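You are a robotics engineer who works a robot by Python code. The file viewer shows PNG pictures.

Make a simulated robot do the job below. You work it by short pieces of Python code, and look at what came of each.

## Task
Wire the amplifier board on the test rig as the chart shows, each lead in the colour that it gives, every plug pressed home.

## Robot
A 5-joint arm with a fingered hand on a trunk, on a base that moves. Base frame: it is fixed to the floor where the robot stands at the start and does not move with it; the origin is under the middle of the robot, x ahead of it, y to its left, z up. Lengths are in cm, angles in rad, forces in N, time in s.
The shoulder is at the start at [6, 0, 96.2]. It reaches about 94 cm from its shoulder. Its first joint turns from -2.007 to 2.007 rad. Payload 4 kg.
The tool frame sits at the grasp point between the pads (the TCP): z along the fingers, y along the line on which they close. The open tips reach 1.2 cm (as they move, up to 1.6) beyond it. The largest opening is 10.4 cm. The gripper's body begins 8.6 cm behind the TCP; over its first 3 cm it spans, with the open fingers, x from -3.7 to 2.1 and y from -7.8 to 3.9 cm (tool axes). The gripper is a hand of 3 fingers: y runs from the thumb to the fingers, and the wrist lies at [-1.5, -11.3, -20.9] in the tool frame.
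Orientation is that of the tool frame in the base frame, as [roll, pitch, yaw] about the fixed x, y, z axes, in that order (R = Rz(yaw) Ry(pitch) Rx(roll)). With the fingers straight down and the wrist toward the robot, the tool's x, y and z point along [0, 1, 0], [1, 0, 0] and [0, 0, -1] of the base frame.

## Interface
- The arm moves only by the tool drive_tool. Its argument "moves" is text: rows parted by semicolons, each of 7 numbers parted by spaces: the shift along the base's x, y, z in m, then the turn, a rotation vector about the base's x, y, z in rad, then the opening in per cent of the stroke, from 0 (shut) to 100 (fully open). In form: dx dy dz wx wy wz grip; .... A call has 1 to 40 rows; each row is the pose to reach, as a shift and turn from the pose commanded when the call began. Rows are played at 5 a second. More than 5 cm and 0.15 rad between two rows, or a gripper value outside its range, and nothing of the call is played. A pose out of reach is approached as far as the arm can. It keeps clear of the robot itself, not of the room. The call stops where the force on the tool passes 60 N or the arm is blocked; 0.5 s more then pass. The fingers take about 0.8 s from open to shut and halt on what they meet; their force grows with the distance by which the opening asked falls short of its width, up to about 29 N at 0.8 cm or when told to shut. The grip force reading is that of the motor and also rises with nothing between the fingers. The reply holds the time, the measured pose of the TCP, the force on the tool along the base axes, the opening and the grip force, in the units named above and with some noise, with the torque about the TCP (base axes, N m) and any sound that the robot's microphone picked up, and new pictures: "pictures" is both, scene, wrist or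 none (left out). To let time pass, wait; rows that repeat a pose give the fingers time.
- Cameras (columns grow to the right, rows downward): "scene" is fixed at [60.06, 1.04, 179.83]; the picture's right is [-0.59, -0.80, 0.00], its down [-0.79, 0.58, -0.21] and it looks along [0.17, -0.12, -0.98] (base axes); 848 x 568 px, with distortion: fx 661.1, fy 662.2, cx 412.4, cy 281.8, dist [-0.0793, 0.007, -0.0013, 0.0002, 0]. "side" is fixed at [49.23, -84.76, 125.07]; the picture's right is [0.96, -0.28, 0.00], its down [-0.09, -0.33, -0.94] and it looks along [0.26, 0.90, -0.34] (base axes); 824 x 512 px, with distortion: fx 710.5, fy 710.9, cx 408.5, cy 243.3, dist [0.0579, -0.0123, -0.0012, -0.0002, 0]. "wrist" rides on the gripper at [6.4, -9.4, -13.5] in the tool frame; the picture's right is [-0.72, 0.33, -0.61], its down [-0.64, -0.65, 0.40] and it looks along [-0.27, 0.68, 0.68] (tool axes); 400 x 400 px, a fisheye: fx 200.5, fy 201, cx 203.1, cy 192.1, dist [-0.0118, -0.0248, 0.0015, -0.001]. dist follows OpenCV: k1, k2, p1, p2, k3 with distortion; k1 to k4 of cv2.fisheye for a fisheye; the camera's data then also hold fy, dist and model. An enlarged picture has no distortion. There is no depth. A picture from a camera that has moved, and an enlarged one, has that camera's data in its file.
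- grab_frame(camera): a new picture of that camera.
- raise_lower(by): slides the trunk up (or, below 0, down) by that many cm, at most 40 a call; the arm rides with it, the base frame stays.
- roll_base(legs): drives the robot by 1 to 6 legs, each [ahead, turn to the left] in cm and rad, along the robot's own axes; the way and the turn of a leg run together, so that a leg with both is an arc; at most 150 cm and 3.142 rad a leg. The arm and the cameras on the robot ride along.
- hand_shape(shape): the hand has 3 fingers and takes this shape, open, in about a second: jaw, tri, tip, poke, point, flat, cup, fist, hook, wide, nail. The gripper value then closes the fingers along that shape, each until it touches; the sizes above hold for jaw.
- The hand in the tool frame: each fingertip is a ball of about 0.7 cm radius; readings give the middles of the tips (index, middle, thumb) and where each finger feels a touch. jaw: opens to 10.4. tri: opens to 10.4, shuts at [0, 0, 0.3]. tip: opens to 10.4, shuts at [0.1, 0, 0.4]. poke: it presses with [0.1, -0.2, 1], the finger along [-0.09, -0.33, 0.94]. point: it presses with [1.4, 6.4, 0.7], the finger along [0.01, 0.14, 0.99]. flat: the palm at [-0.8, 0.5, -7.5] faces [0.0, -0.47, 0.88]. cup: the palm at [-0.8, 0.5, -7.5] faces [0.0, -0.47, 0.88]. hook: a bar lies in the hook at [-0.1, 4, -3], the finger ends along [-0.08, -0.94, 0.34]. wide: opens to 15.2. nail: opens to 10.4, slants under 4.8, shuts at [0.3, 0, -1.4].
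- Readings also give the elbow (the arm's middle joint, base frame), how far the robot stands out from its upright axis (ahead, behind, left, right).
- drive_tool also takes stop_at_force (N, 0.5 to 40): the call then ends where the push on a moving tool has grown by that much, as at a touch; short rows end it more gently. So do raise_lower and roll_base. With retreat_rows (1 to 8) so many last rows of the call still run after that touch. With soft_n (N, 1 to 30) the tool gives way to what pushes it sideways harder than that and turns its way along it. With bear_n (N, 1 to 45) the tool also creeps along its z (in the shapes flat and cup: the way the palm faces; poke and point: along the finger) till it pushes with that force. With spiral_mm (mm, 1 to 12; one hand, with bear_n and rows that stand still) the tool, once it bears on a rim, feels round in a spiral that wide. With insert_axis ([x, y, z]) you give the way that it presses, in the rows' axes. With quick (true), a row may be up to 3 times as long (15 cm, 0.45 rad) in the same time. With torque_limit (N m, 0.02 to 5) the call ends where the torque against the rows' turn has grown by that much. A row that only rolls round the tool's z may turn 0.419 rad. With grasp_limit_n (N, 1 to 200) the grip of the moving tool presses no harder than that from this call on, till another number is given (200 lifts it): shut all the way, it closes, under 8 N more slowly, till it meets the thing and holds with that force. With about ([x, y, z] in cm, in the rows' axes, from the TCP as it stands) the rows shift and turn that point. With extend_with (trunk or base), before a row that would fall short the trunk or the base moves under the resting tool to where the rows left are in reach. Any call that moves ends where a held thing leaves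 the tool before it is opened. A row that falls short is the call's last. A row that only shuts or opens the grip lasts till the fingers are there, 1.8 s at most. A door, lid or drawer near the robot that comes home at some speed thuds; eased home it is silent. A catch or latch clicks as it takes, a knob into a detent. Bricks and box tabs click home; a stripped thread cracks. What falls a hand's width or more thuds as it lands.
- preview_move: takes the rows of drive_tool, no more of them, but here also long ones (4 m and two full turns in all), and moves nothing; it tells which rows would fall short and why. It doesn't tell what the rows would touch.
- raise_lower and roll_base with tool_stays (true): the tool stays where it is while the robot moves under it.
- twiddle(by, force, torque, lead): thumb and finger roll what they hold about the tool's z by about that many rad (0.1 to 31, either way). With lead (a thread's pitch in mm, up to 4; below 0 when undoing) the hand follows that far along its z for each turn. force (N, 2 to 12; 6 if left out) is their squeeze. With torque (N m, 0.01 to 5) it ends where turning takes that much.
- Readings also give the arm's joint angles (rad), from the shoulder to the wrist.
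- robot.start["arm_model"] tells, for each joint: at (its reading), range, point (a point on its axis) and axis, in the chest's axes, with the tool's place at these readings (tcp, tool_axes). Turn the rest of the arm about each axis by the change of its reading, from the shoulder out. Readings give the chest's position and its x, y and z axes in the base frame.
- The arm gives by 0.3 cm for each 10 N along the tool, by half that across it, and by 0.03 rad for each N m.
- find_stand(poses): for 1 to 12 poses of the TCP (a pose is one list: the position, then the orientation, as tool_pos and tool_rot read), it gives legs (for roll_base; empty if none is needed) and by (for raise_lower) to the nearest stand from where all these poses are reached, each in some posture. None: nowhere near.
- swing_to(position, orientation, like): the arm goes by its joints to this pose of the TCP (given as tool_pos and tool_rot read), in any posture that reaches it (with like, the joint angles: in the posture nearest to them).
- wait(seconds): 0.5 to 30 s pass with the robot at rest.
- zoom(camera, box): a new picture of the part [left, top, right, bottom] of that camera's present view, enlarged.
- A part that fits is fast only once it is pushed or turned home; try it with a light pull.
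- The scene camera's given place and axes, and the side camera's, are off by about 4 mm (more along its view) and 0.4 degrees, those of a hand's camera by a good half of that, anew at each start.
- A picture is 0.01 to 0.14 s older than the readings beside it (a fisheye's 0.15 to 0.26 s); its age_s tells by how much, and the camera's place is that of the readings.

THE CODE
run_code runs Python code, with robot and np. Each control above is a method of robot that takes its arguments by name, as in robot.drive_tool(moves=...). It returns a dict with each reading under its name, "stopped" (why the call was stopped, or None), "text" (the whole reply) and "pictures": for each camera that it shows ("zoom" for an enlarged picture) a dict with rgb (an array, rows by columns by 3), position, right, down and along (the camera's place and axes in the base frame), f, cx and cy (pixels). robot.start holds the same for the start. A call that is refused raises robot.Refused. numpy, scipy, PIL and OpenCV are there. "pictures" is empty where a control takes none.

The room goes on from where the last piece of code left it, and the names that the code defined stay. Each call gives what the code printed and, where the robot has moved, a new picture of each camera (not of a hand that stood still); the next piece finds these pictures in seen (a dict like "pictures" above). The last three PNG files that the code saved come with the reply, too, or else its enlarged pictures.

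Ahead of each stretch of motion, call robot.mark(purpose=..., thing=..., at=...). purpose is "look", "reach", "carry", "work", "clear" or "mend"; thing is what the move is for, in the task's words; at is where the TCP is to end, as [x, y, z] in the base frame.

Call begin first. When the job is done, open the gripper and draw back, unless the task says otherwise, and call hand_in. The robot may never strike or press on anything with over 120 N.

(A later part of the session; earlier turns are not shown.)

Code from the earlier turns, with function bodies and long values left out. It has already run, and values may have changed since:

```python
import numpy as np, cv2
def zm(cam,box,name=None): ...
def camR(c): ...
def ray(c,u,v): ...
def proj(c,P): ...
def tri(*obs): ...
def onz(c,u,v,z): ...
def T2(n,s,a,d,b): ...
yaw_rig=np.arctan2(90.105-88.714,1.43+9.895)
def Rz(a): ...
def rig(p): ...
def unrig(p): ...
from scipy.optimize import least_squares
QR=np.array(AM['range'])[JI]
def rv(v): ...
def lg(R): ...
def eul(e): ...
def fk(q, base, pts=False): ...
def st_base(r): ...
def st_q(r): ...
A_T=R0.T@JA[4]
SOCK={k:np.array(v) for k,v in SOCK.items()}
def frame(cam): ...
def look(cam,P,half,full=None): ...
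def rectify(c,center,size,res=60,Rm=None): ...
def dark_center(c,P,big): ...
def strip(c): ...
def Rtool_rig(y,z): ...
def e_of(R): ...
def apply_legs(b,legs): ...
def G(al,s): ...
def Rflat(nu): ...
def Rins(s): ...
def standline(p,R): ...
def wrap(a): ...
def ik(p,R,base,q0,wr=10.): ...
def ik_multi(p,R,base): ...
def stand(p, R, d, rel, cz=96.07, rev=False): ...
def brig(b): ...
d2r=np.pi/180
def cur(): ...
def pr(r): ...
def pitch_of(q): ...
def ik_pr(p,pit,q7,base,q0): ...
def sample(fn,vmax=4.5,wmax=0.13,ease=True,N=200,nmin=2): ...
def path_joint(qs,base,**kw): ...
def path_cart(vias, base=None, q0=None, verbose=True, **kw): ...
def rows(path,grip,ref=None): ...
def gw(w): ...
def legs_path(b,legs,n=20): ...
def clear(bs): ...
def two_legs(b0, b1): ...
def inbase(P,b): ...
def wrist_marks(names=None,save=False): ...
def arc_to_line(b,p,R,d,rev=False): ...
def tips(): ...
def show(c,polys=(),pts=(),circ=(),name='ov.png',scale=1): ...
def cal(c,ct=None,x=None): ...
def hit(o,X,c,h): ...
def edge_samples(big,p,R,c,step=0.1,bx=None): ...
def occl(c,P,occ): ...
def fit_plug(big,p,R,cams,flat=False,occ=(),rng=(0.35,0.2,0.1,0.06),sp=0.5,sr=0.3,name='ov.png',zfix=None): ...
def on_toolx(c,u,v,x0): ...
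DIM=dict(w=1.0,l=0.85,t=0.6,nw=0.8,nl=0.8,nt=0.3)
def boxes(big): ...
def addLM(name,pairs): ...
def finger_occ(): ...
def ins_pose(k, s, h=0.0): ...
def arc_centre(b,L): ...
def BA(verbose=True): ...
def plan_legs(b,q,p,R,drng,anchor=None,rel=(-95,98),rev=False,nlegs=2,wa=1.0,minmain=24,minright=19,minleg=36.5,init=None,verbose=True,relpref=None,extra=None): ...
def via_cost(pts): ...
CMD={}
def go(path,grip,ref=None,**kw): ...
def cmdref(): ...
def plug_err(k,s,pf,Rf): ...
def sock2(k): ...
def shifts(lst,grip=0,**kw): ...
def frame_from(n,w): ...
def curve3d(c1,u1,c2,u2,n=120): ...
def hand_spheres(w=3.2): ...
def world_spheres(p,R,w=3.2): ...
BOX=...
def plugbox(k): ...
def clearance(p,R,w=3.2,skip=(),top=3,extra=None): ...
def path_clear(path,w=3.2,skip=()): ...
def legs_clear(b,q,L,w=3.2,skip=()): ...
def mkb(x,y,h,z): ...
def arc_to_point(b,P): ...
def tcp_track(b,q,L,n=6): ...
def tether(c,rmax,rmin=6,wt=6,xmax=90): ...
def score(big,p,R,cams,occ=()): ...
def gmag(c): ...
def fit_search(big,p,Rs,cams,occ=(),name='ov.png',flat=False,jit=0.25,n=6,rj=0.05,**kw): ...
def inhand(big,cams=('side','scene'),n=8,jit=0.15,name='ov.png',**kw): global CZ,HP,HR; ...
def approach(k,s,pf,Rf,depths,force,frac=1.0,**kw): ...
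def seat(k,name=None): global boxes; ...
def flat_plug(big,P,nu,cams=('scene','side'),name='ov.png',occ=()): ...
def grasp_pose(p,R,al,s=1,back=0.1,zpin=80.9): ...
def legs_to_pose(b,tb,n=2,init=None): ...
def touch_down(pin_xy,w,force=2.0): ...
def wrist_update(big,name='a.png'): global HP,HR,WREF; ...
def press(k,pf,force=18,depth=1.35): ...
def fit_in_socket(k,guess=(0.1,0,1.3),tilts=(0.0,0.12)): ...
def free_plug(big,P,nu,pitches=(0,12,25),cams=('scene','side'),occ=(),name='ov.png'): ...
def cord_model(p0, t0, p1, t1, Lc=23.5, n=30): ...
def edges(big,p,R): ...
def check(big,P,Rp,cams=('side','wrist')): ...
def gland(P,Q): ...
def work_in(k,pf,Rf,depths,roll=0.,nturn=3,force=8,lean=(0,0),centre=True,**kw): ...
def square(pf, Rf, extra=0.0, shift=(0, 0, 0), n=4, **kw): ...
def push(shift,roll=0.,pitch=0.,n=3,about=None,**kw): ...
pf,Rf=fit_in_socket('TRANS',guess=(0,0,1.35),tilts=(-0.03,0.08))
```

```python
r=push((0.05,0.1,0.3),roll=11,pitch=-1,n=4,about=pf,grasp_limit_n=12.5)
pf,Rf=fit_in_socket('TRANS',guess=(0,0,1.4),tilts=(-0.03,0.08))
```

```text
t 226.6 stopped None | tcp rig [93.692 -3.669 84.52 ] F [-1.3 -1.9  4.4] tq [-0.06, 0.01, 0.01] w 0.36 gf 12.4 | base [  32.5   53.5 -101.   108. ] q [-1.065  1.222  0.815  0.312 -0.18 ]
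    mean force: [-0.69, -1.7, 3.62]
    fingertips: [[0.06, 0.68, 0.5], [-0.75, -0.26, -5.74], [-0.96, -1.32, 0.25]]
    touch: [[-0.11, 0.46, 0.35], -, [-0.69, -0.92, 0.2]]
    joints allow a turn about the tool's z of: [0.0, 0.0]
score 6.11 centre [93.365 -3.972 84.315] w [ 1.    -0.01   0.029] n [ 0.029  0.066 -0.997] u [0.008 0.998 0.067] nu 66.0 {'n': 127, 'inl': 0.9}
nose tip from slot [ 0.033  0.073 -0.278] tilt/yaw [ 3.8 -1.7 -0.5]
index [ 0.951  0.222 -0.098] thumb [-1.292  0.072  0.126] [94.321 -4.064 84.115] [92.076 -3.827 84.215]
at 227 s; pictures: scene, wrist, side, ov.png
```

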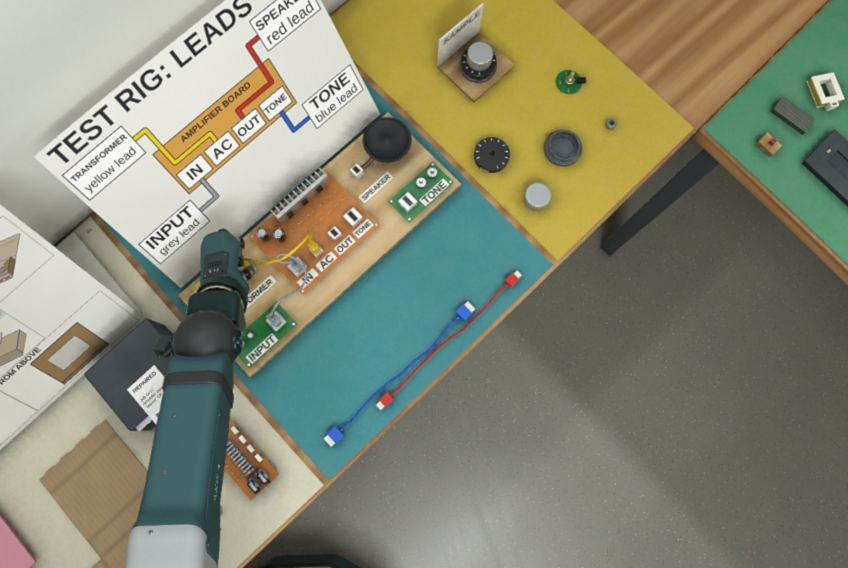

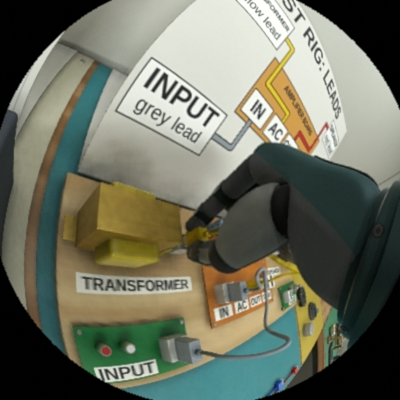

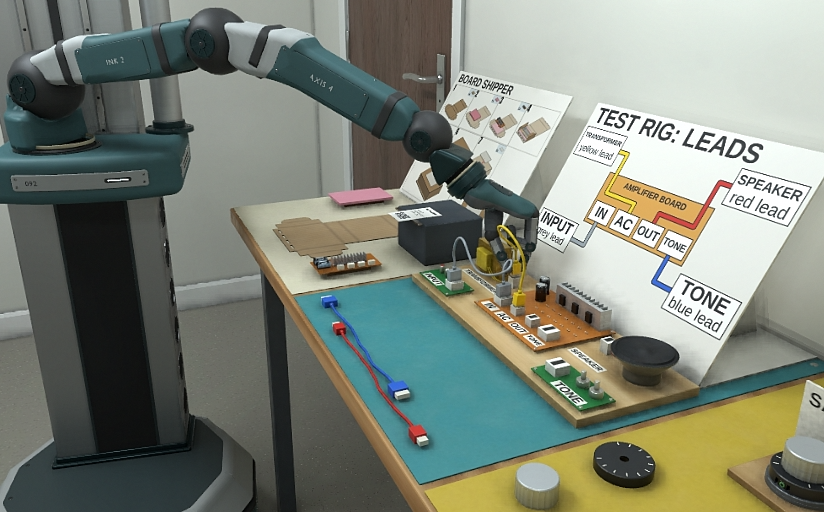

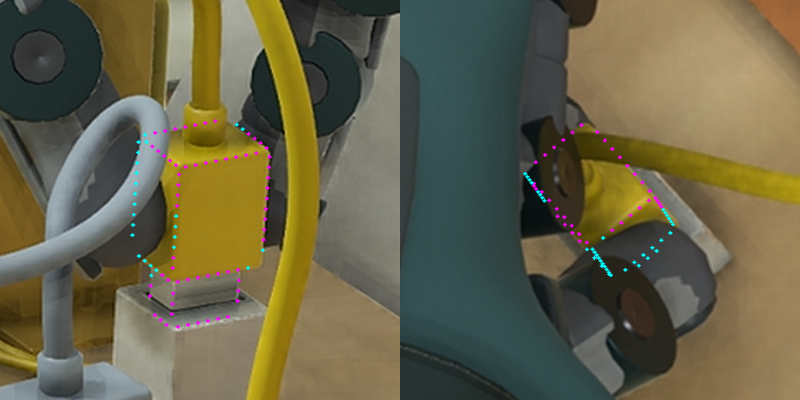

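```python
r=push((0.0,0.12,-0.6),n=4)
pf,Rf=fit_in_socket('TRANS',guess=(0,0,1.1),tilts=(-0.03,0.05))
```

```text
t 227.9 stopped None | tcp rig [93.605 -3.467 84.21 ] F [ 0.  -2.2  9.9] tq [-0.08, 0.06, 0.02] w 0.34 gf 12.5 | base [  32.4   53.6 -101.   108.2] q [-1.065  1.222  0.822  0.3   -0.18 ]
    mean force: [0.23, -2.27, 10.13]
    fingertips: [[0.06, 0.68, 0.5], [-0.75, -0.26, -5.74], [-0.96, -1.32, 0.25]]
    touch: [[-0.05, 0.4, 0.39], -, [-0.74, -0.77, 0.22]]
    joints allow a turn about the tool's z of: [0.0, 0.0]
score 6.21 centre [93.343 -3.912 84.235] w [ 1.    -0.008  0.022] n [ 0.022 -0.029 -0.999] u [ 0.009  1.    -0.028] nu -52.8 {'n': 155, 'inl': 0.83}
nose tip from slot [-0.001 -0.024 -0.362] tilt/yaw [-1.6 -1.3 -0.5]
index [0.883 0.444 0.069] thumb [-1.361  0.297  0.283] [94.236 -3.863 83.808] [91.992 -3.627 83.9  ]
at 228 s; pictures: scene, wrist, side, ov.png
```

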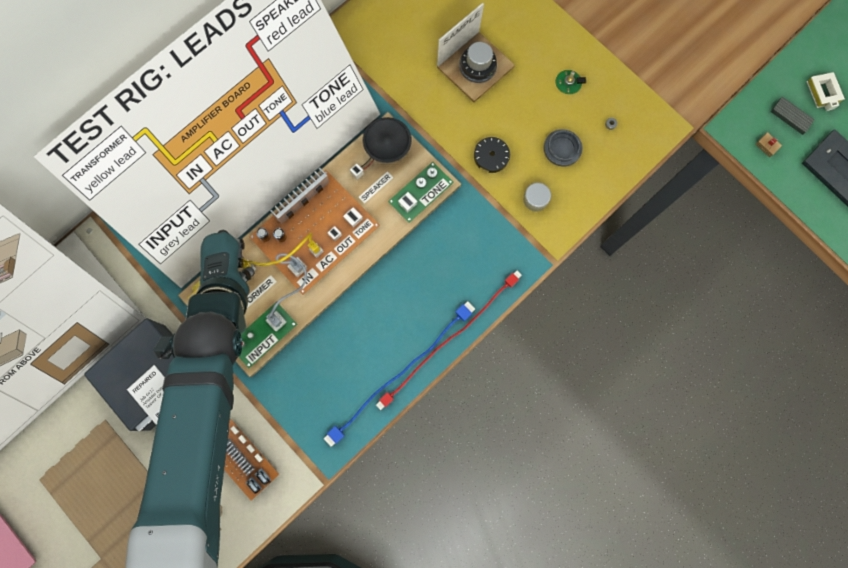

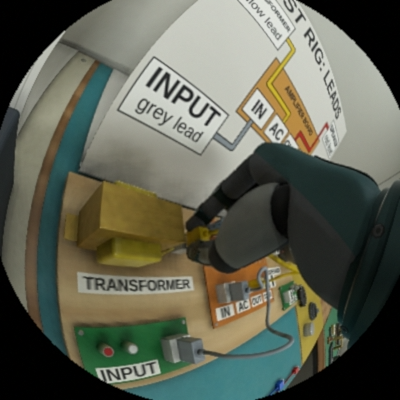

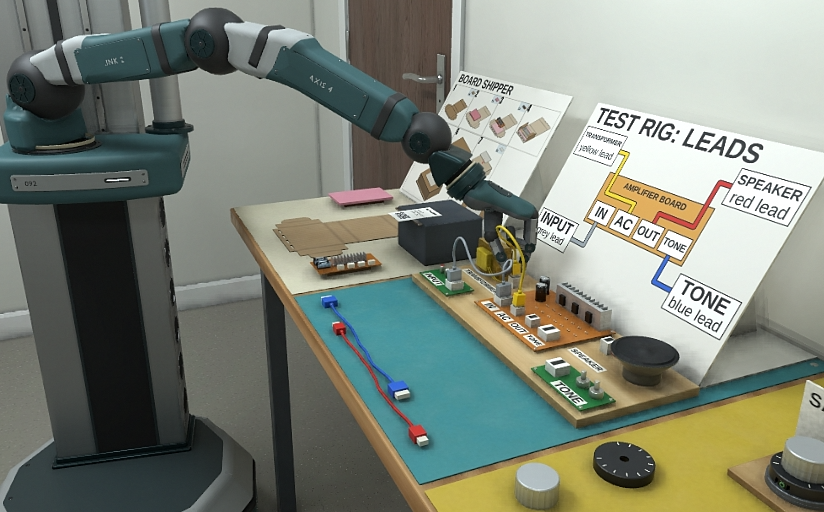

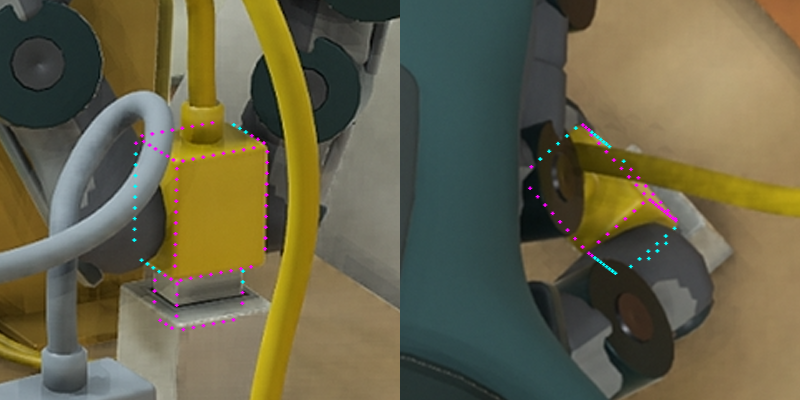

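```python
r=push((0.0,-0.1,-0.32),roll=2,n=4,about=pf,grasp_limit_n=17)
pf,Rf=fit_in_socket('TRANS',guess=(0,0,1.1),tilts=(-0.03,0.05))
```

```text
t 229.2 stopped None | tcp rig [93.767 -3.467 83.95 ] F [ 0.8 -2.5  7.6] tq [-0.09, -0.03, 0.02] w 0.21 gf 17.3 | base [  32.4   53.6 -101.   108.2] q [-1.063  1.23   0.815  0.304 -0.15 ]
    mean force: [0.92, -2.27, 7.88]
    fingertips: [[0.11, 0.72, 0.49], [-0.75, -0.26, -5.74], [-0.9, -1.24, 0.19]]
    touch: [[-0.08, 0.36, 0.35], -, [-0.78, -0.75, 0.25]]
    joints allow a turn about the tool's z of: [0.0, 0.0]
    heard: snap
score 5.88 centre [93.332 -3.993 83.867] w [ 0.999 -0.031  0.007] n [ 0.007  0.023 -1.   ] u [0.031 0.999 0.024] nu 72.5 {'n': 153, 'inl': 0.92}
nose tip from slot [-0.036 -0.019 -0.731] tilt/yaw [ 1.3 -0.4 -1.8]
index [1.115 0.32  0.173] thumb [-1.096  0.185  0.383] [94.454 -3.848 83.558] [92.25  -3.571 83.684]
at 229 s; pictures: scene, wrist, side, ov.png
```

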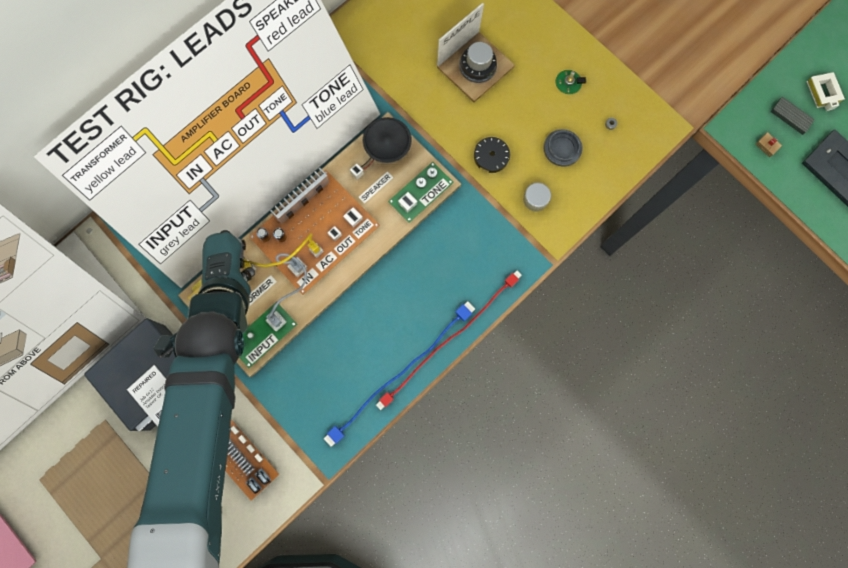

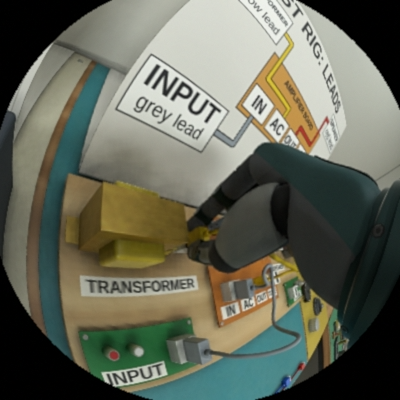

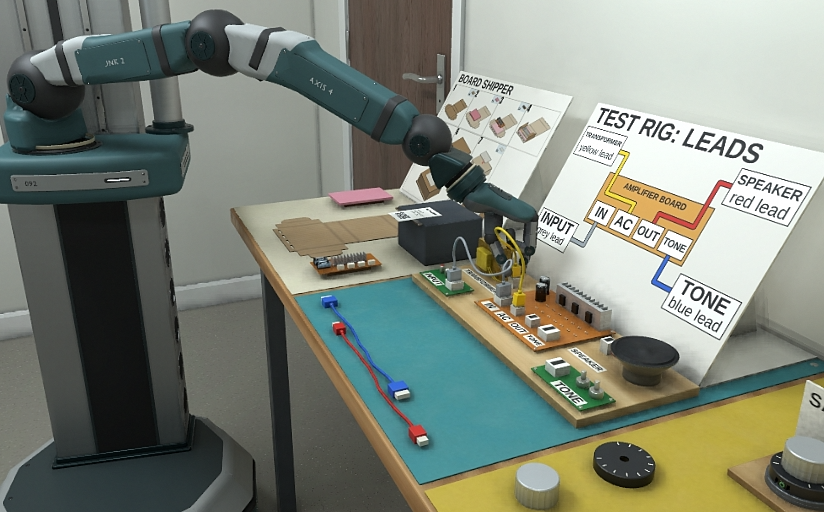

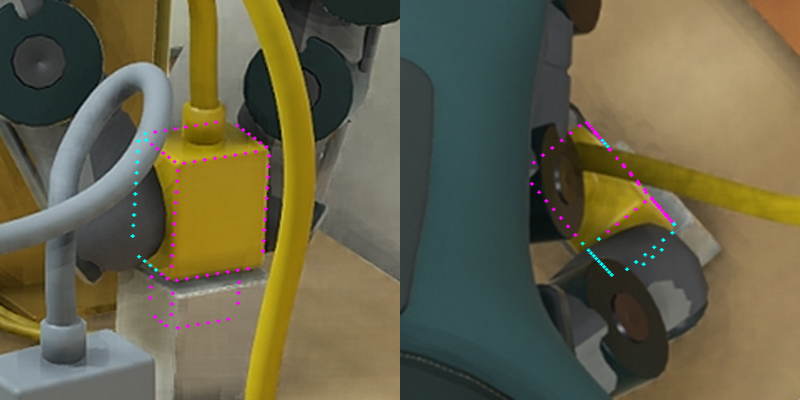

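```python
r=push((0.03,-0.08,0.72),n=3,grasp_limit_n=10)
pf,Rf=fit_in_socket('TRANS',guess=(0,0,0.92),tilts=(-0.03,0.05))
p,R,q,b=cur()
for dz,w in ((0,2.0),(1,2.0),(2,2.2)): print(clearance(p+[0,0,dz],R,w,skip=('sTRANS',)))
print(rig(R[:,0]),rig(R[:,1]),rig(R[:,2]))
pB,RB=flat_plug(True,unrig([65.8,3.1,80.56]),90,name='b.png')
pBR,RBR=flat_plug(True,unrig([65.9,-23.3,80.56]),-90,name=None)
pRL,RRL=flat_plug(False,unrig([64.5,-5.9,80.56]),90,name=None)
```

```text
t 230.7 stopped None | tcp rig [93.939 -3.458 84.07 ] F [ 1.  -1.1 -1.1] tq [0.0, 0.02, 0.05] w 0.0 gf 7.9 | base [  32.5   53.5 -101.   108.2] q [-1.065  1.229  0.808  0.318 -0.148]
    mean force: [-0.04, -1.04, -0.78]
    fingertips: [[0.25, 0.51, 0.38], [-0.89, -0.19, -5.76], [-1.05, -1.39, 0.29]]
    touch: [[0.1, 0.16, 0.31], -, [-0.78, -0.96, 0.38]]
    joints allow a turn about the tool's z of: [0.0, 0.0]
score 5.69 centre [93.375 -3.919 83.79 ] w [ 0.985 -0.164  0.057] n [ 0.042 -0.091 -0.995] u [ 0.168  0.982 -0.083] nu -65.2 {'n': 130, 'inl': 0.84}
nose tip from slot [ 0.064 -0.135 -0.8  ] tilt/yaw [-5.  -2.9 -9.6]
index [1.073 0.069 0.522] thumb [-1.193  0.007  0.107] [94.522 -3.589 83.738] [92.219 -3.619 83.706]
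[(0.1, 'trafo', 24), (0.7, 'coil', 23), (1.5, 'wood', 20)]
[(0.2, 'trafo', 23), (1.1, 'coil', 23), (2.5, 'wood', 20)]
[(0.5, 'trafo', 22), (1.5, 'coil', 21), (3.4, 'cap1', 0)]
[ 0.555  0.825 -0.105] [ 0.83  -0.541  0.135] [ 0.055 -0.162 -0.985]
score 9.62 centre [65.791  3.049 80.55 ] w [ 1.     0.005 -0.   ] n [-0.005  1.     0.   ] u [ 0. -0.  1.] nu 90.3 {'n': 304, 'inl': 0.96}
score 10.25 centre [ 65.981 -23.327  80.554] w [-1.    -0.012 -0.   ] n [ 0.012 -1.    -0.   ] u [-0. -0.  1.] nu -89.3 {'n': 336, 'inl': 0.94}
score 10.79 centre [64.437 -5.856 80.551] w [ 1.     0.004 -0.   ] n [-0.004  1.     0.   ] u [ 0. -0.  1.] nu 90.2 {'n': 245, 'inl': 0.93}
at 231 s; pictures: scene, wrist, side, ov.png, b.png
```

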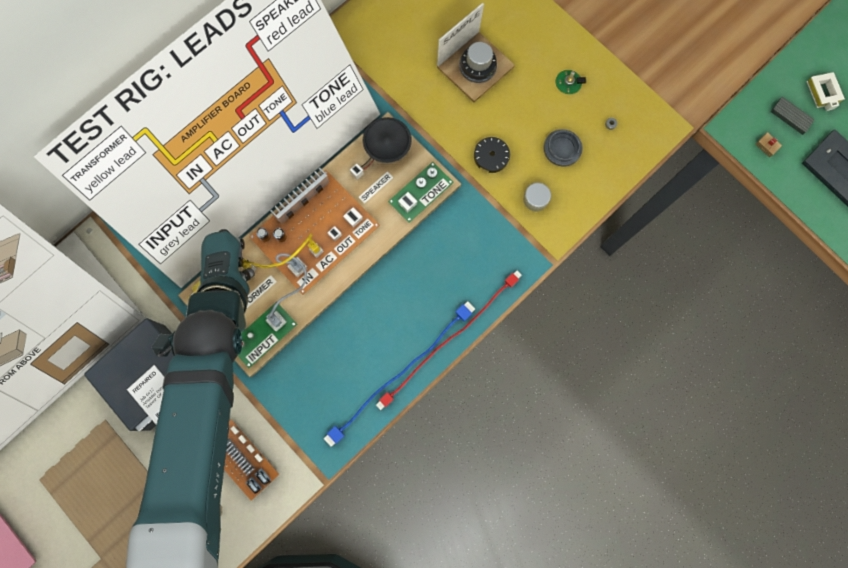

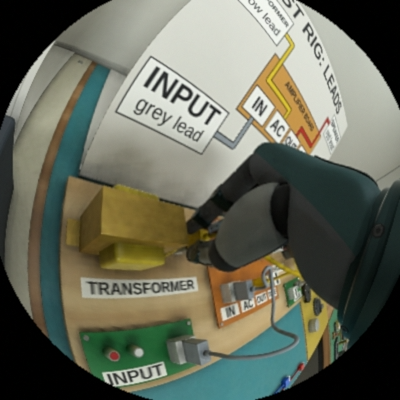

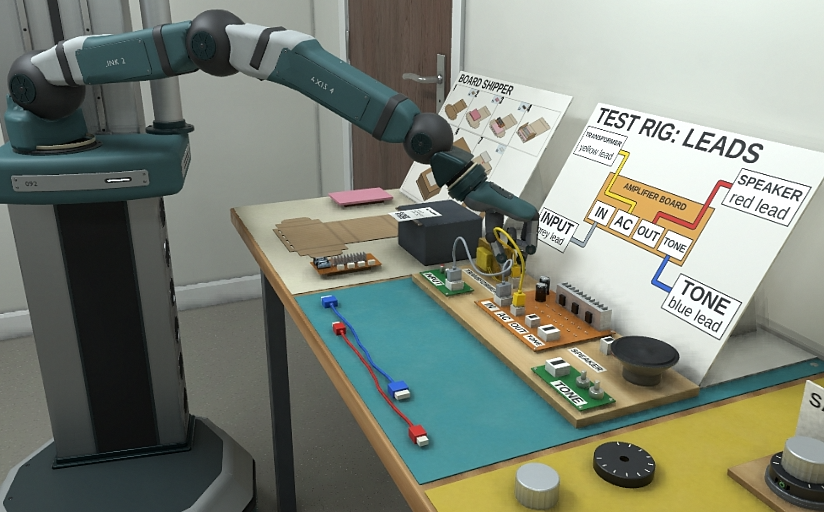

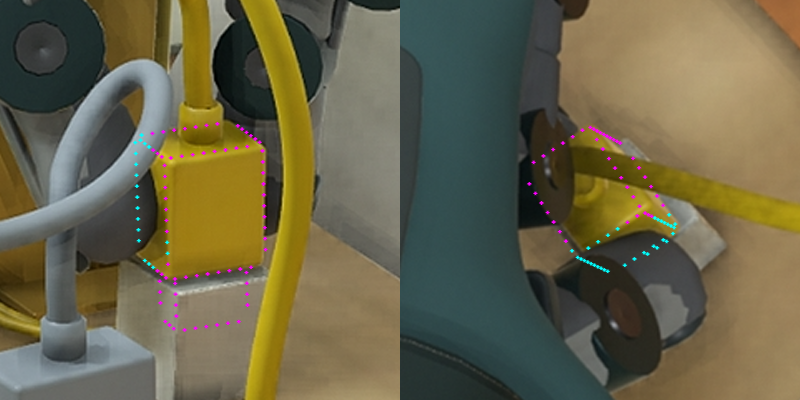

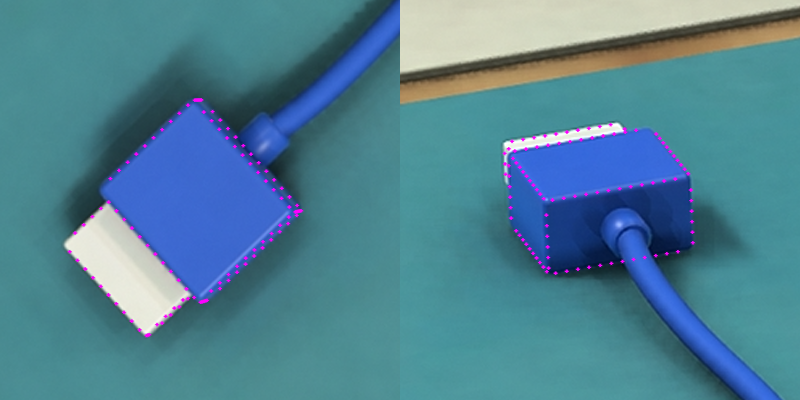

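```python
plugbox('TRANS')
alB=30*d2r
pg,Rg=grasp_pose(pB,RB,alB,1,back=0.25,zpin=80.9)
print('pick clearance',clearance(pg,Rg,3.2,top=3),sorted(zip((world_spheres(pg,Rg,3.2)[0][:,2]-world_spheres(pg,Rg,3.2)[1]-80).round(2),range(99)))[:8])
W,az,el=standline(pg,Rg);print(rig(W),np.degrees(wrap(az-yaw_rig)),np.degrees(el))
p,R,q,b=cur()
for d in (40,44,48):
    tb=stand(pg,Rg,d,96*d2r,b[3]);o=ik_multi(pg,Rg,tb);o2=ik_multi(pg+[0,0,12],Rg,tb);print(d,brig(tb),clear(tb),o[0],round(o[1],2),o2[0])
hp=Rg.T@(pB-pg);hr=Rg.T@RB
Rt=Rins(1)@hr.T;pt=SOCK['TONE']+[0,0,DIM['l']]-Rt@hp
W,az,el=standline(pt,Rt);print('ins',rig(W),np.degrees(wrap(az-yaw_rig)),clearance(pt,Rt,2.0,skip=('sTONE',),top=4))
```

```text
pick clearance [(0.0, 'table', 20), (10.2, 'wood', 6), (10.8, 'pcbI', 6)] [(np.float64(0.04), 20), (np.float64(0.06), 0), (np.float64(0.23), 1), (np.float64(0.31), 21), (np.float64(0.4), 2), (np.float64(0.56), 3), (np.float64(0.56), 16), (np.float64(0.59), 22)]
[ 54.538 -16.42   90.218] 49.244734091584846 23.52386336987509
40 [ 24.3 -42.3 -46.8 108.2] {'main': 37.6, 'right': 29.2, 'legR': 49.5, 'legL': 102.8} [-1.676  0.964  1.998 -0.981  1.237] 0.0 [-1.676  0.625  2.121 -0.765  1.237]
44 [ 21.7 -45.4 -46.8 108.2] {'main': 40.2, 'right': 26.1, 'legR': 49.1, 'legL': 106.6} [-1.676  1.003  1.859 -0.881  1.237] 0.0 [-1.676  0.688  1.978 -0.684  1.237]
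48 [ 19.1 -48.4 -46.8 108.2] {'main': 42.8, 'right': 23.1, 'legR': 49.0, 'legL': 110.5} [-1.676  1.052  1.708 -0.779  1.237] 0.0 [-1.676  0.756  1.825 -0.601  1.237]
ins [ 76.888 -11.234 103.222] -33.56610266038056 [(1.5, 'pcb', 0), (2.0, 'wood', 0), (2.2, 'sOUT', 20), (2.9, 'sink', 6)]
at 231 s; pictures: none, as the robot has not moved
```

```python
p,R,q,b=cur()
tb=stand(pg,Rg,43,94*d2r,b[3]);qh=ik_multi(pg+unrig([0,-2,13]),Rg,tb)[0];pe,Re=fk(qh,b);print(qh,rig(pe))
vias=[(p+unrig([-0.1,-0.3,2.0]),pitch_of(q),q[4]),(p+unrig([-0.6,0.2,7.5]),pitch_of(q),q[4]),(unrig([90,8,97]),pitch_of(q)-0.15,q[4]+0.3),(pe,pitch_of(qh),qh[4])]
path=path_cart(vias);print(len(path),[clearance(P,Q,2.0,skip=('sTRANS','pTRANS'),top=1)[0] for P,Q in path])
L,e=plan_legs(b,qh,pg,Rg,(41,46),anchor=unrig([66,20,0]),wa=0.15,rel=(88,97),minleg=35,minmain=24)
print(legs_clear(b,qh,L,3.2))
```

```text
[-1.62   0.62   2.075 -0.714  1.229] [94.388 42.454 94.065]
15 [(0.6, 'trafo', 23), (1.9, 'trafo', 20), (5.0, 'trafo', 20), (7.4, 'trafo', 20), (8.0, 'blackbox', 20), (7.4, 'blackbox', 20), (7.3, 'blackbox', 20), (7.3, 'blackbox', 20), (7.2, 'blackbox', 20), (7.7, 'blackbox', 20), (8.8, 'blackbox', 0), (10.3, 'blackbox', 16), (9.8, 'chart', 0), (9.1, 'chart', 0), (8.8, 'chart', 0)]
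legs [[52.969, -0.234], [49.465, 1.162]] cost 71.6 end [ 23.7 -43.  -47.8 108.2] lat 0.0 d 41.0 rel 97 {'main': 29.4, 'right': 28.5, 'legR': 49.4, 'legL': 34.9}
  tcp [[94.0, 42.0], [91.0, 26.0], [86.0, 10.0], [81.0, -6.0], [74.0, -22.0], [75.0, -16.0], [75.0, -10.0], [73.0, -5.0], [70.0, -0.0]]
((3.6, 'cord grey', 3), 5)
at 231 s; pictures: none, as the robot has not moved
```

```python
L,e=plan_legs(b,qh,pg,Rg,(41,47),rel=(85,97),minleg=35,minmain=24)
best=[]
for x in (62,66,70,74,78,82):
    for y in (0,8,16,24,32):
        qq=ik_pr(unrig([x,y,96]),pitch_of(qh)+0.2,qh[4]-0.3,b,q)
        if (qq<QR[:,0]).any() or (qq>QR[:,1]).any(): continue
        T=tcp_track(b,qq,L,8);ln=np.linalg.norm(np.diff(T,axis=0),axis=1).sum()
        best.append((round(np.linalg.norm(T[0]-rig(p))+ln+np.linalg.norm(T[-1]-rig(pg))),x,y,T[-1].round(0).tolist(),T[:,0].max().round(),qq.round(2).tolist()))
for o in sorted(best)[:8]: print(o)
```

```text
legs [[62.748, -0.139], [38.508, 1.068]] cost 60.1 end [ 23.7 -43.  -47.8 108.2] lat 0.0 d 41.0 rel 97 {'main': 29.4, 'right': 28.5, 'legR': 49.4, 'legL': 34.9}
  tcp [[94.0, 42.0], [91.0, 25.0], [86.0, 8.0], [82.0, -10.0], [76.0, -27.0], [77.0, -20.0], [76.0, -12.0], [74.0, -6.0], [70.0, -0.0]]
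(156, 78, 32, [68.0, -19.0, 96.0], np.float64(78.0), [-1.36, 0.23, 2.46, -0.5, 0.93])
(156, 82, 32, [71.0, -16.0, 96.0], np.float64(82.0), [-1.39, 0.3, 2.33, -0.45, 0.93])
(161, 82, 24, [77.0, -21.0, 96.0], np.float64(82.0), [-1.26, 0.36, 2.24, -0.42, 0.93])
(162, 78, 24, [75.0, -24.0, 96.0], np.float64(78.0), [-1.22, 0.29, 2.36, -0.46, 0.93])
(164, 74, 24, [72.0, -27.0, 96.0], np.float64(74.0), [-1.18, 0.22, 2.47, -0.51, 0.93])
(169, 82, 16, [83.0, -26.0, 96.0], np.float64(83.0), [-1.14, 0.43, 2.11, -0.36, 0.93])
(170, 78, 16, [81.0, -29.0, 96.0], np.float64(81.0), [-1.1, 0.37, 2.22, -0.41, 0.93])
(173, 74, 16, [79.0, -32.0, 96.0], np.float64(79.0), [-1.05, 0.3, 2.33, -0.45, 0.93])
at 231 s; pictures: none, as the robot has not moved
```

```python
p,R,q,b=cur()
pe=unrig([80,29,96])
vias=[(p+unrig([-0.1,-0.3,2.0]),pitch_of(q),q[4]),(p+unrig([-0.6,0.2,7.5]),pitch_of(q),q[4]),(unrig([88,9,97]),pitch_of(q)-0.1,q[4]+0.35),(pe,pitch_of(qh)+0.2,qh[4]-0.3)]
path=path_cart(vias);print(len(path),path_clear(path,2.0,skip=('sTRANS','pTRANS')))
robot.mark(purpose="clear",thing="yellow plug in TRANSFORMER socket",at=pe.tolist())
g=gw(1.9)
pre=[(p+unrig([0,-0.05,0]),R),(p+unrig([-0.03,-0.15,0.7]),R)]
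r=go(pre+path,[g]*5+[gw(3.3)]*(len(path)-3))
p,R,q,b=cur()
L,e=plan_legs(b,q,pg,Rg,(41,47),rel=(85,97),minleg=35,minmain=24)
print(legs_clear(b,q,L,3.2))
seat('TRANS',name='s1.png');seat('AC',name='s2.png')
```

```text
12 ((0.6, 'trafo', 23), 0)
t 234.8 stopped None | tcp rig [79.831 29.165 95.9  ] F [ 0.2 -0.1 -0.2] tq [-0.02, -0.03, -0.03] w 3.39 gf 0.1 | base [  32.5   53.5 -101.   108.2] q [-1.325  0.283  2.381 -0.496  0.93 ]
    fingertips: [[-0.03, 2.5, 0.45], [-0.94, -0.48, -4.81], [0.05, -2.45, 0.31]]
    joints allow a turn about the tool's z of: [0.0, 0.0]
legs [[62.749, -0.138], [38.528, 1.067]] cost 60.1 end [ 23.7 -43.  -47.8 108.2] lat 0.0 d 41.0 rel 97 {'main': 29.4, 'right': 28.5, 'legR': 49.4, 'legL': 34.9}
  tcp [[80.0, 29.0], [76.0, 12.0], [71.0, -5.0], [66.0, -21.0], [60.0, -38.0], [64.0, -35.0], [68.0, -30.0], [71.0, -25.0], [72.0, -20.0]]
((8.5, 'blackbox', 0), 0)
score 7.62 centre [93.318 -3.92  83.791] w [ 0.998 -0.051  0.038] n [ 0.036 -0.029 -0.999] u [ 0.052  0.998 -0.027] nu -38.2 {'n': 195, 'inl': 0.85}
TRANS nose tip from slot [-0.002 -0.033 -0.806] tilt/yaw [-1.6 -2.1 -2.9]
score 8.21 centre [ 88.316 -13.262  83.88 ] w [ 0.996  0.014 -0.084] n [-0.084  0.003 -0.996] u [-0.013  1.     0.004] nu 178.2 {'n': 198, 'inl': 0.98}
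AC nose tip from slot [-0.022  0.02  -0.713] tilt/yaw [0.2 4.8 0.8]
at 235 s; pictures: scene, wrist, side, s1.png, s2.png
```

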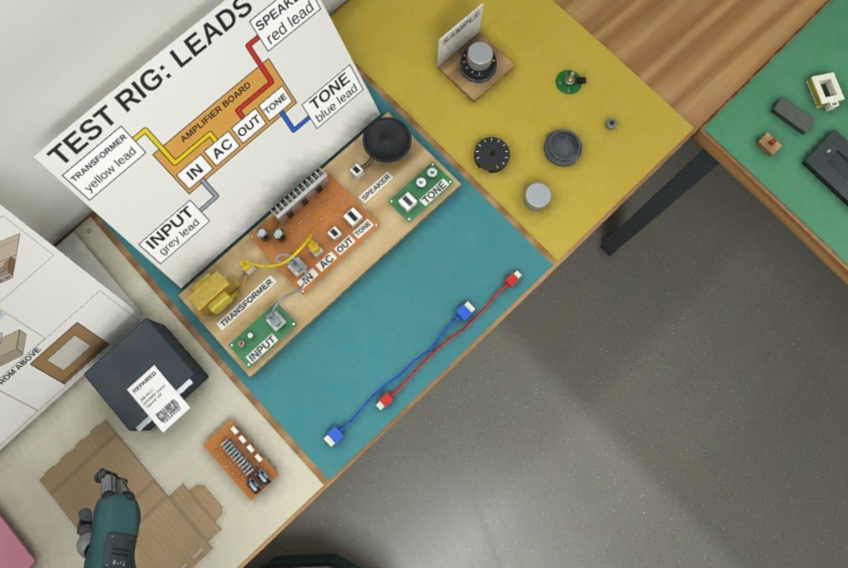

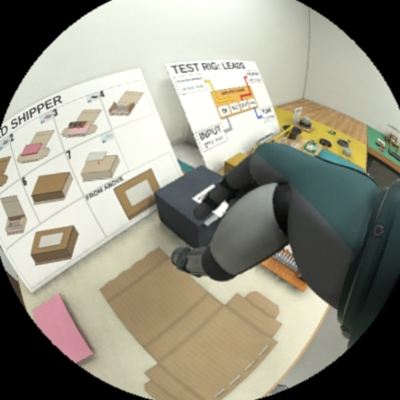

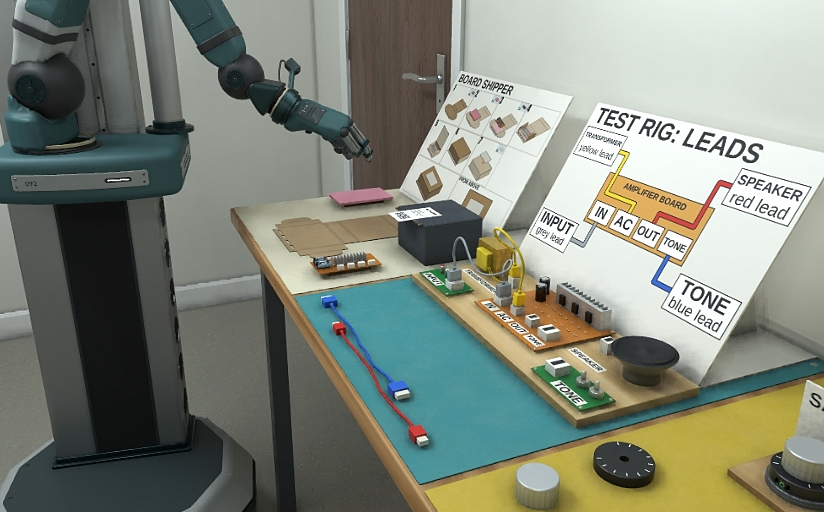

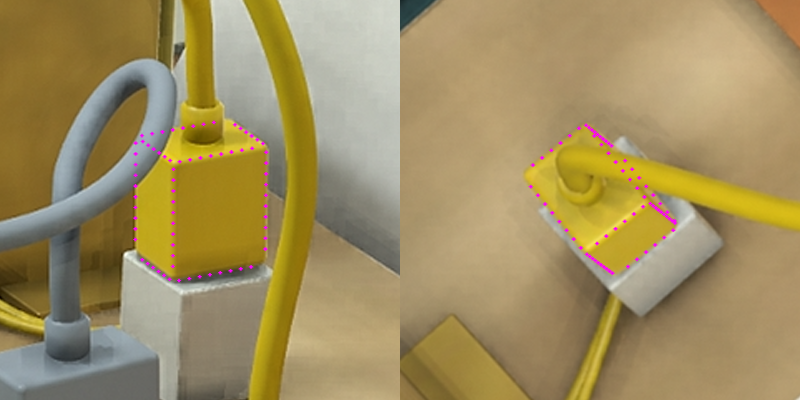

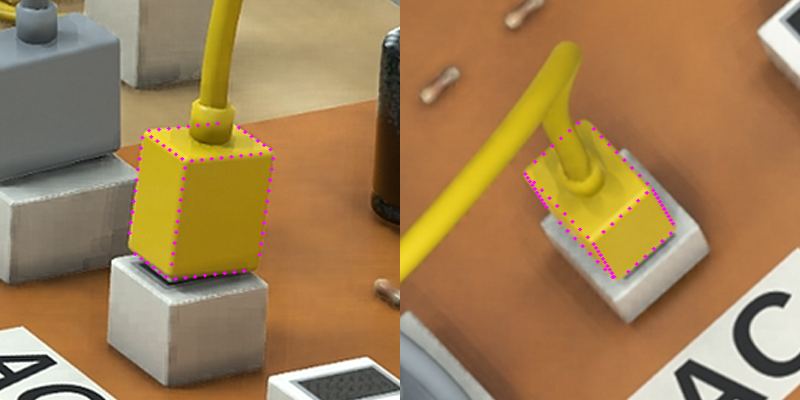

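```python
robot.mark(purpose="reach",thing="blue lead's left plug",at=pg.tolist())
r=pr(robot.roll_base(legs=L))
p,R,q,b=cur()
o=ik_multi(pg,Rg,b);print(o[0],o[1],np.degrees(rig(o[2])))
for a_ in (28,30,32,34):
    pg_,Rg_=grasp_pose(pB,RB,a_*d2r,1,back=0.25,zpin=80.9);o=ik_multi(pg_,Rg_,b);print(a_,o[0],np.degrees(rig(o[2])).round(1))
```

```text
t 241.5 stopped None | tcp rig [ 71.27  -20.683  96.09 ] F [-0.4  0.5  0. ] tq [-0.01, -0.03, 0.02] w 3.39 gf 0.1 | base [ 23.3 -43.4 -48.2 108.2] q [-1.325  0.283  2.379 -0.492  0.93 ]
    fingertips: [[-0.03, 2.5, 0.45], [-0.94, -0.48, -4.81], [0.05, -2.45, 0.31]]
[-1.699  0.981  1.941 -0.941  1.236] 6.245318863383345e-05 [-0.016 -0.018 -0.057]
28 [-1.699  0.997  1.941 -0.983  1.257] [-0.1 -0.2 -0.5]
30 [-1.699  0.981  1.941 -0.941  1.236] [-0.  -0.  -0.1]
32 [-1.699  0.965  1.941 -0.899  1.215] [0.1 0.2 0.4]
34 [-1.699  0.951  1.939 -0.857  1.195] [0.3 0.4 0.9]
at 241 s; pictures: scene, wrist, side
```

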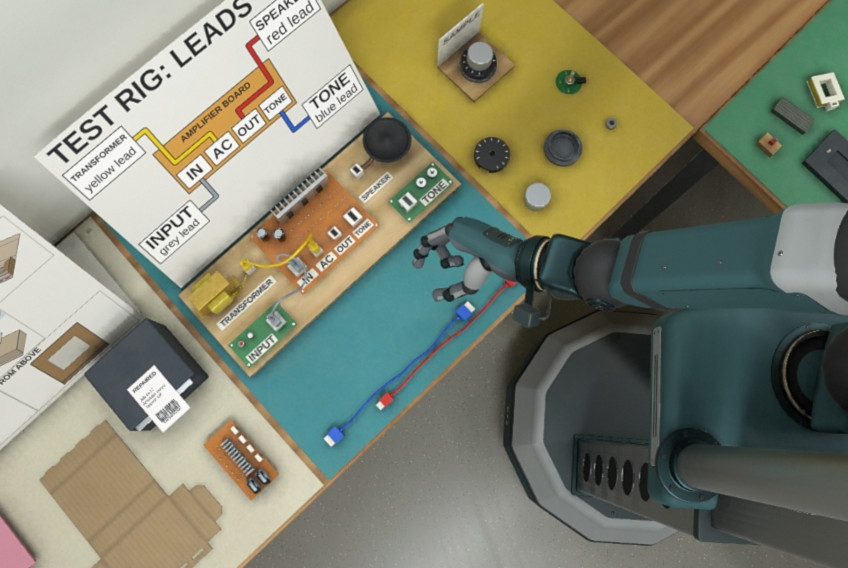

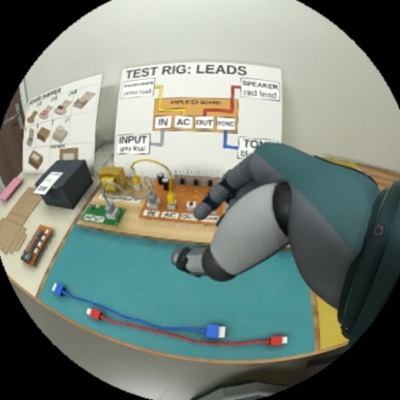

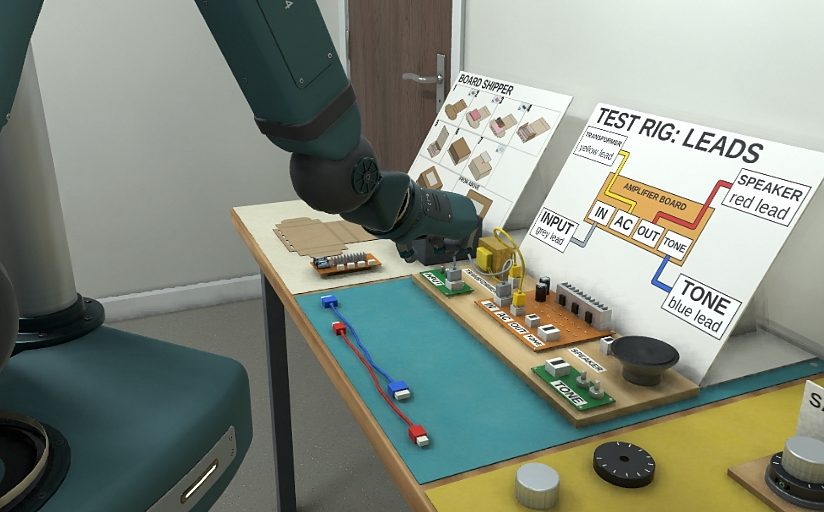

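```python
BOX['redL']=((63.7,65.2),(-6.8,-4.2),(80,81.1))
ph=pg+[0,0,2.5]
path=path_cart([(unrig([67,-3,88.5]),None),(pg+unrig([0,-0.5,4.2]),Rg),(ph,Rg)])
print(len(path),path_clear(path,3.3,skip=('table',)),clearance(pg,Rg,3.3,skip=('table',)))
r=go(path,gw(3.3))
check(True,pB,RB,cams=('side','scene','wrist'))
```

```text
via [65.794  2.013 85.265] q [-1.694  0.859  2.011 -0.889  1.234] err 0.0 [-0.1 -0.1 -0.3]
via [65.794  2.513 83.565] q [-1.699  0.911  1.976 -0.906  1.236] err 0.0 [-0.  -0.  -0.1]
9 ((3.7, 'redL', 11), 8) [(1.8, 'redL', 32), (10.2, 'wood', 6), (10.7, 'pcbI', 6)]
t 244.4 stopped None | tcp rig [65.68   2.542 83.28 ] F [-1.   0.8 -1.2] tq [-0.01, 0.02, 0.01] w 3.39 gf 0.1 | base [ 23.3 -43.4 -48.2 108.2] q [-1.698  0.911  1.974 -0.902  1.236]
    fingertips: [[-0.03, 2.5, 0.45], [-0.94, -0.48, -4.81], [0.05, -2.45, 0.31]]
    joints allow a turn about the tool's z of: [0.0, 0.0]
index [ 2.387 -0.137  2.476] thumb [-2.563 -0.207  2.62 ] z 83.03 83.17
at 244 s; pictures: scene, wrist, side
```

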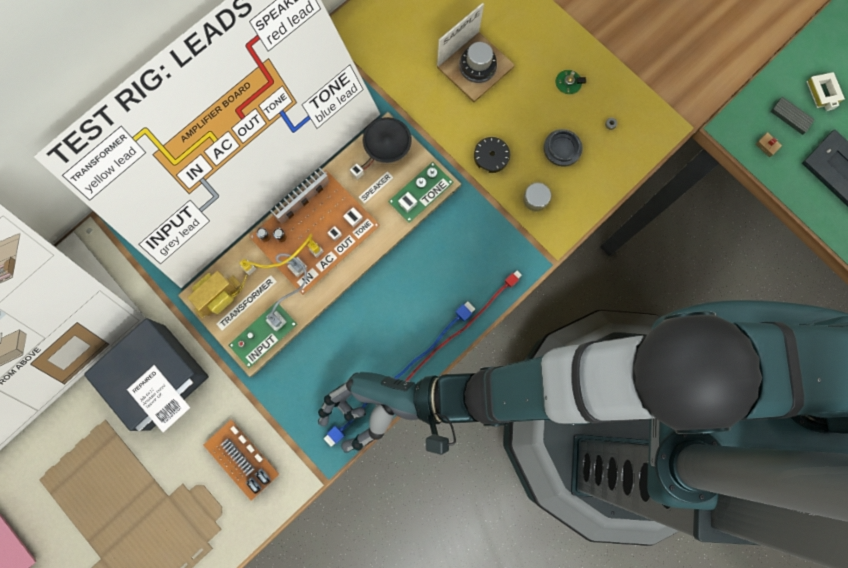

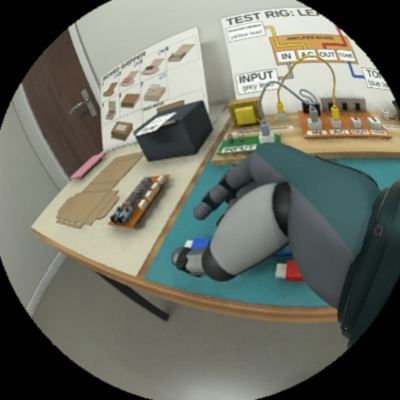

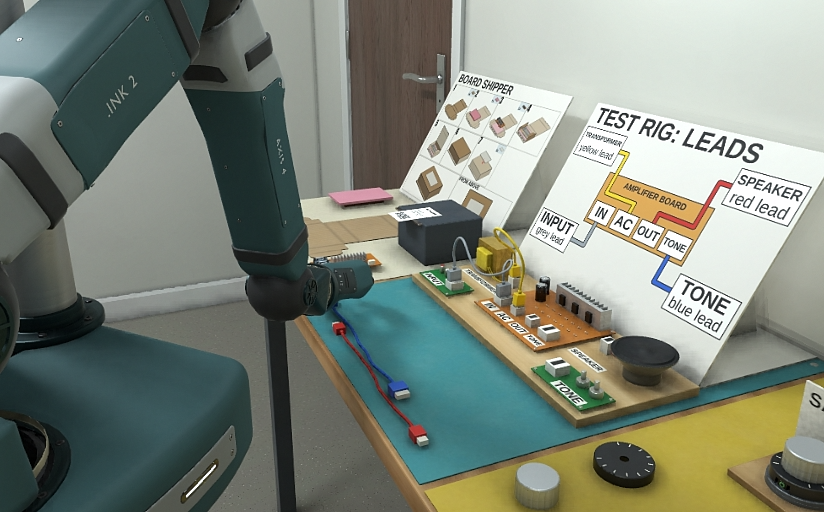

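```python
check(True,pB,RB,cams=('scene','wrist'))
```

```text
index [ 2.387 -0.137  2.476] thumb [-2.563 -0.207  2.62 ] z 83.03 83.17
at 244 s; pictures: chk.png
```

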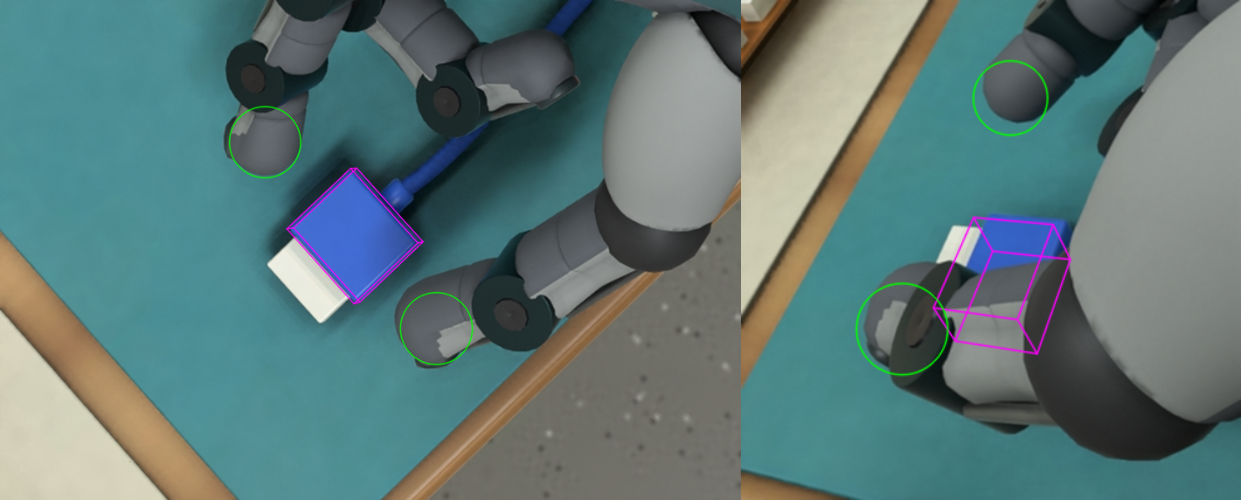

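```python
pin=pB-RB[:,1]*0.28-RB[:,0]*0.03
r=touch_down(pin,3.3)
check(True,pB,RB,cams=('scene','wrist'))
```

```text
t 246.9 stopped None | tcp rig [65.834  2.563 81.05 ] F [ 0.7 -0.9  0.5] tq [-0.03, -0.01, -0.05] w 3.38 gf 0.1 | base [ 23.3 -43.4 -48.2 108.2] q [-1.698  0.977  1.941 -0.934  1.236]
    fingertips: [[-0.03, 2.5, 0.45], [-0.94, -0.48, -4.81], [0.05, -2.45, 0.31]]
    touch: [-, -, [-0.63, -2.63, 1.1]]
    joints allow a turn about the tool's z of: [0.0, 0.0]
index [ 2.54  -0.115  0.245] thumb [-2.41  -0.189  0.391] z 80.79 80.94
at 247 s; pictures: scene, wrist, side, chk.png
```

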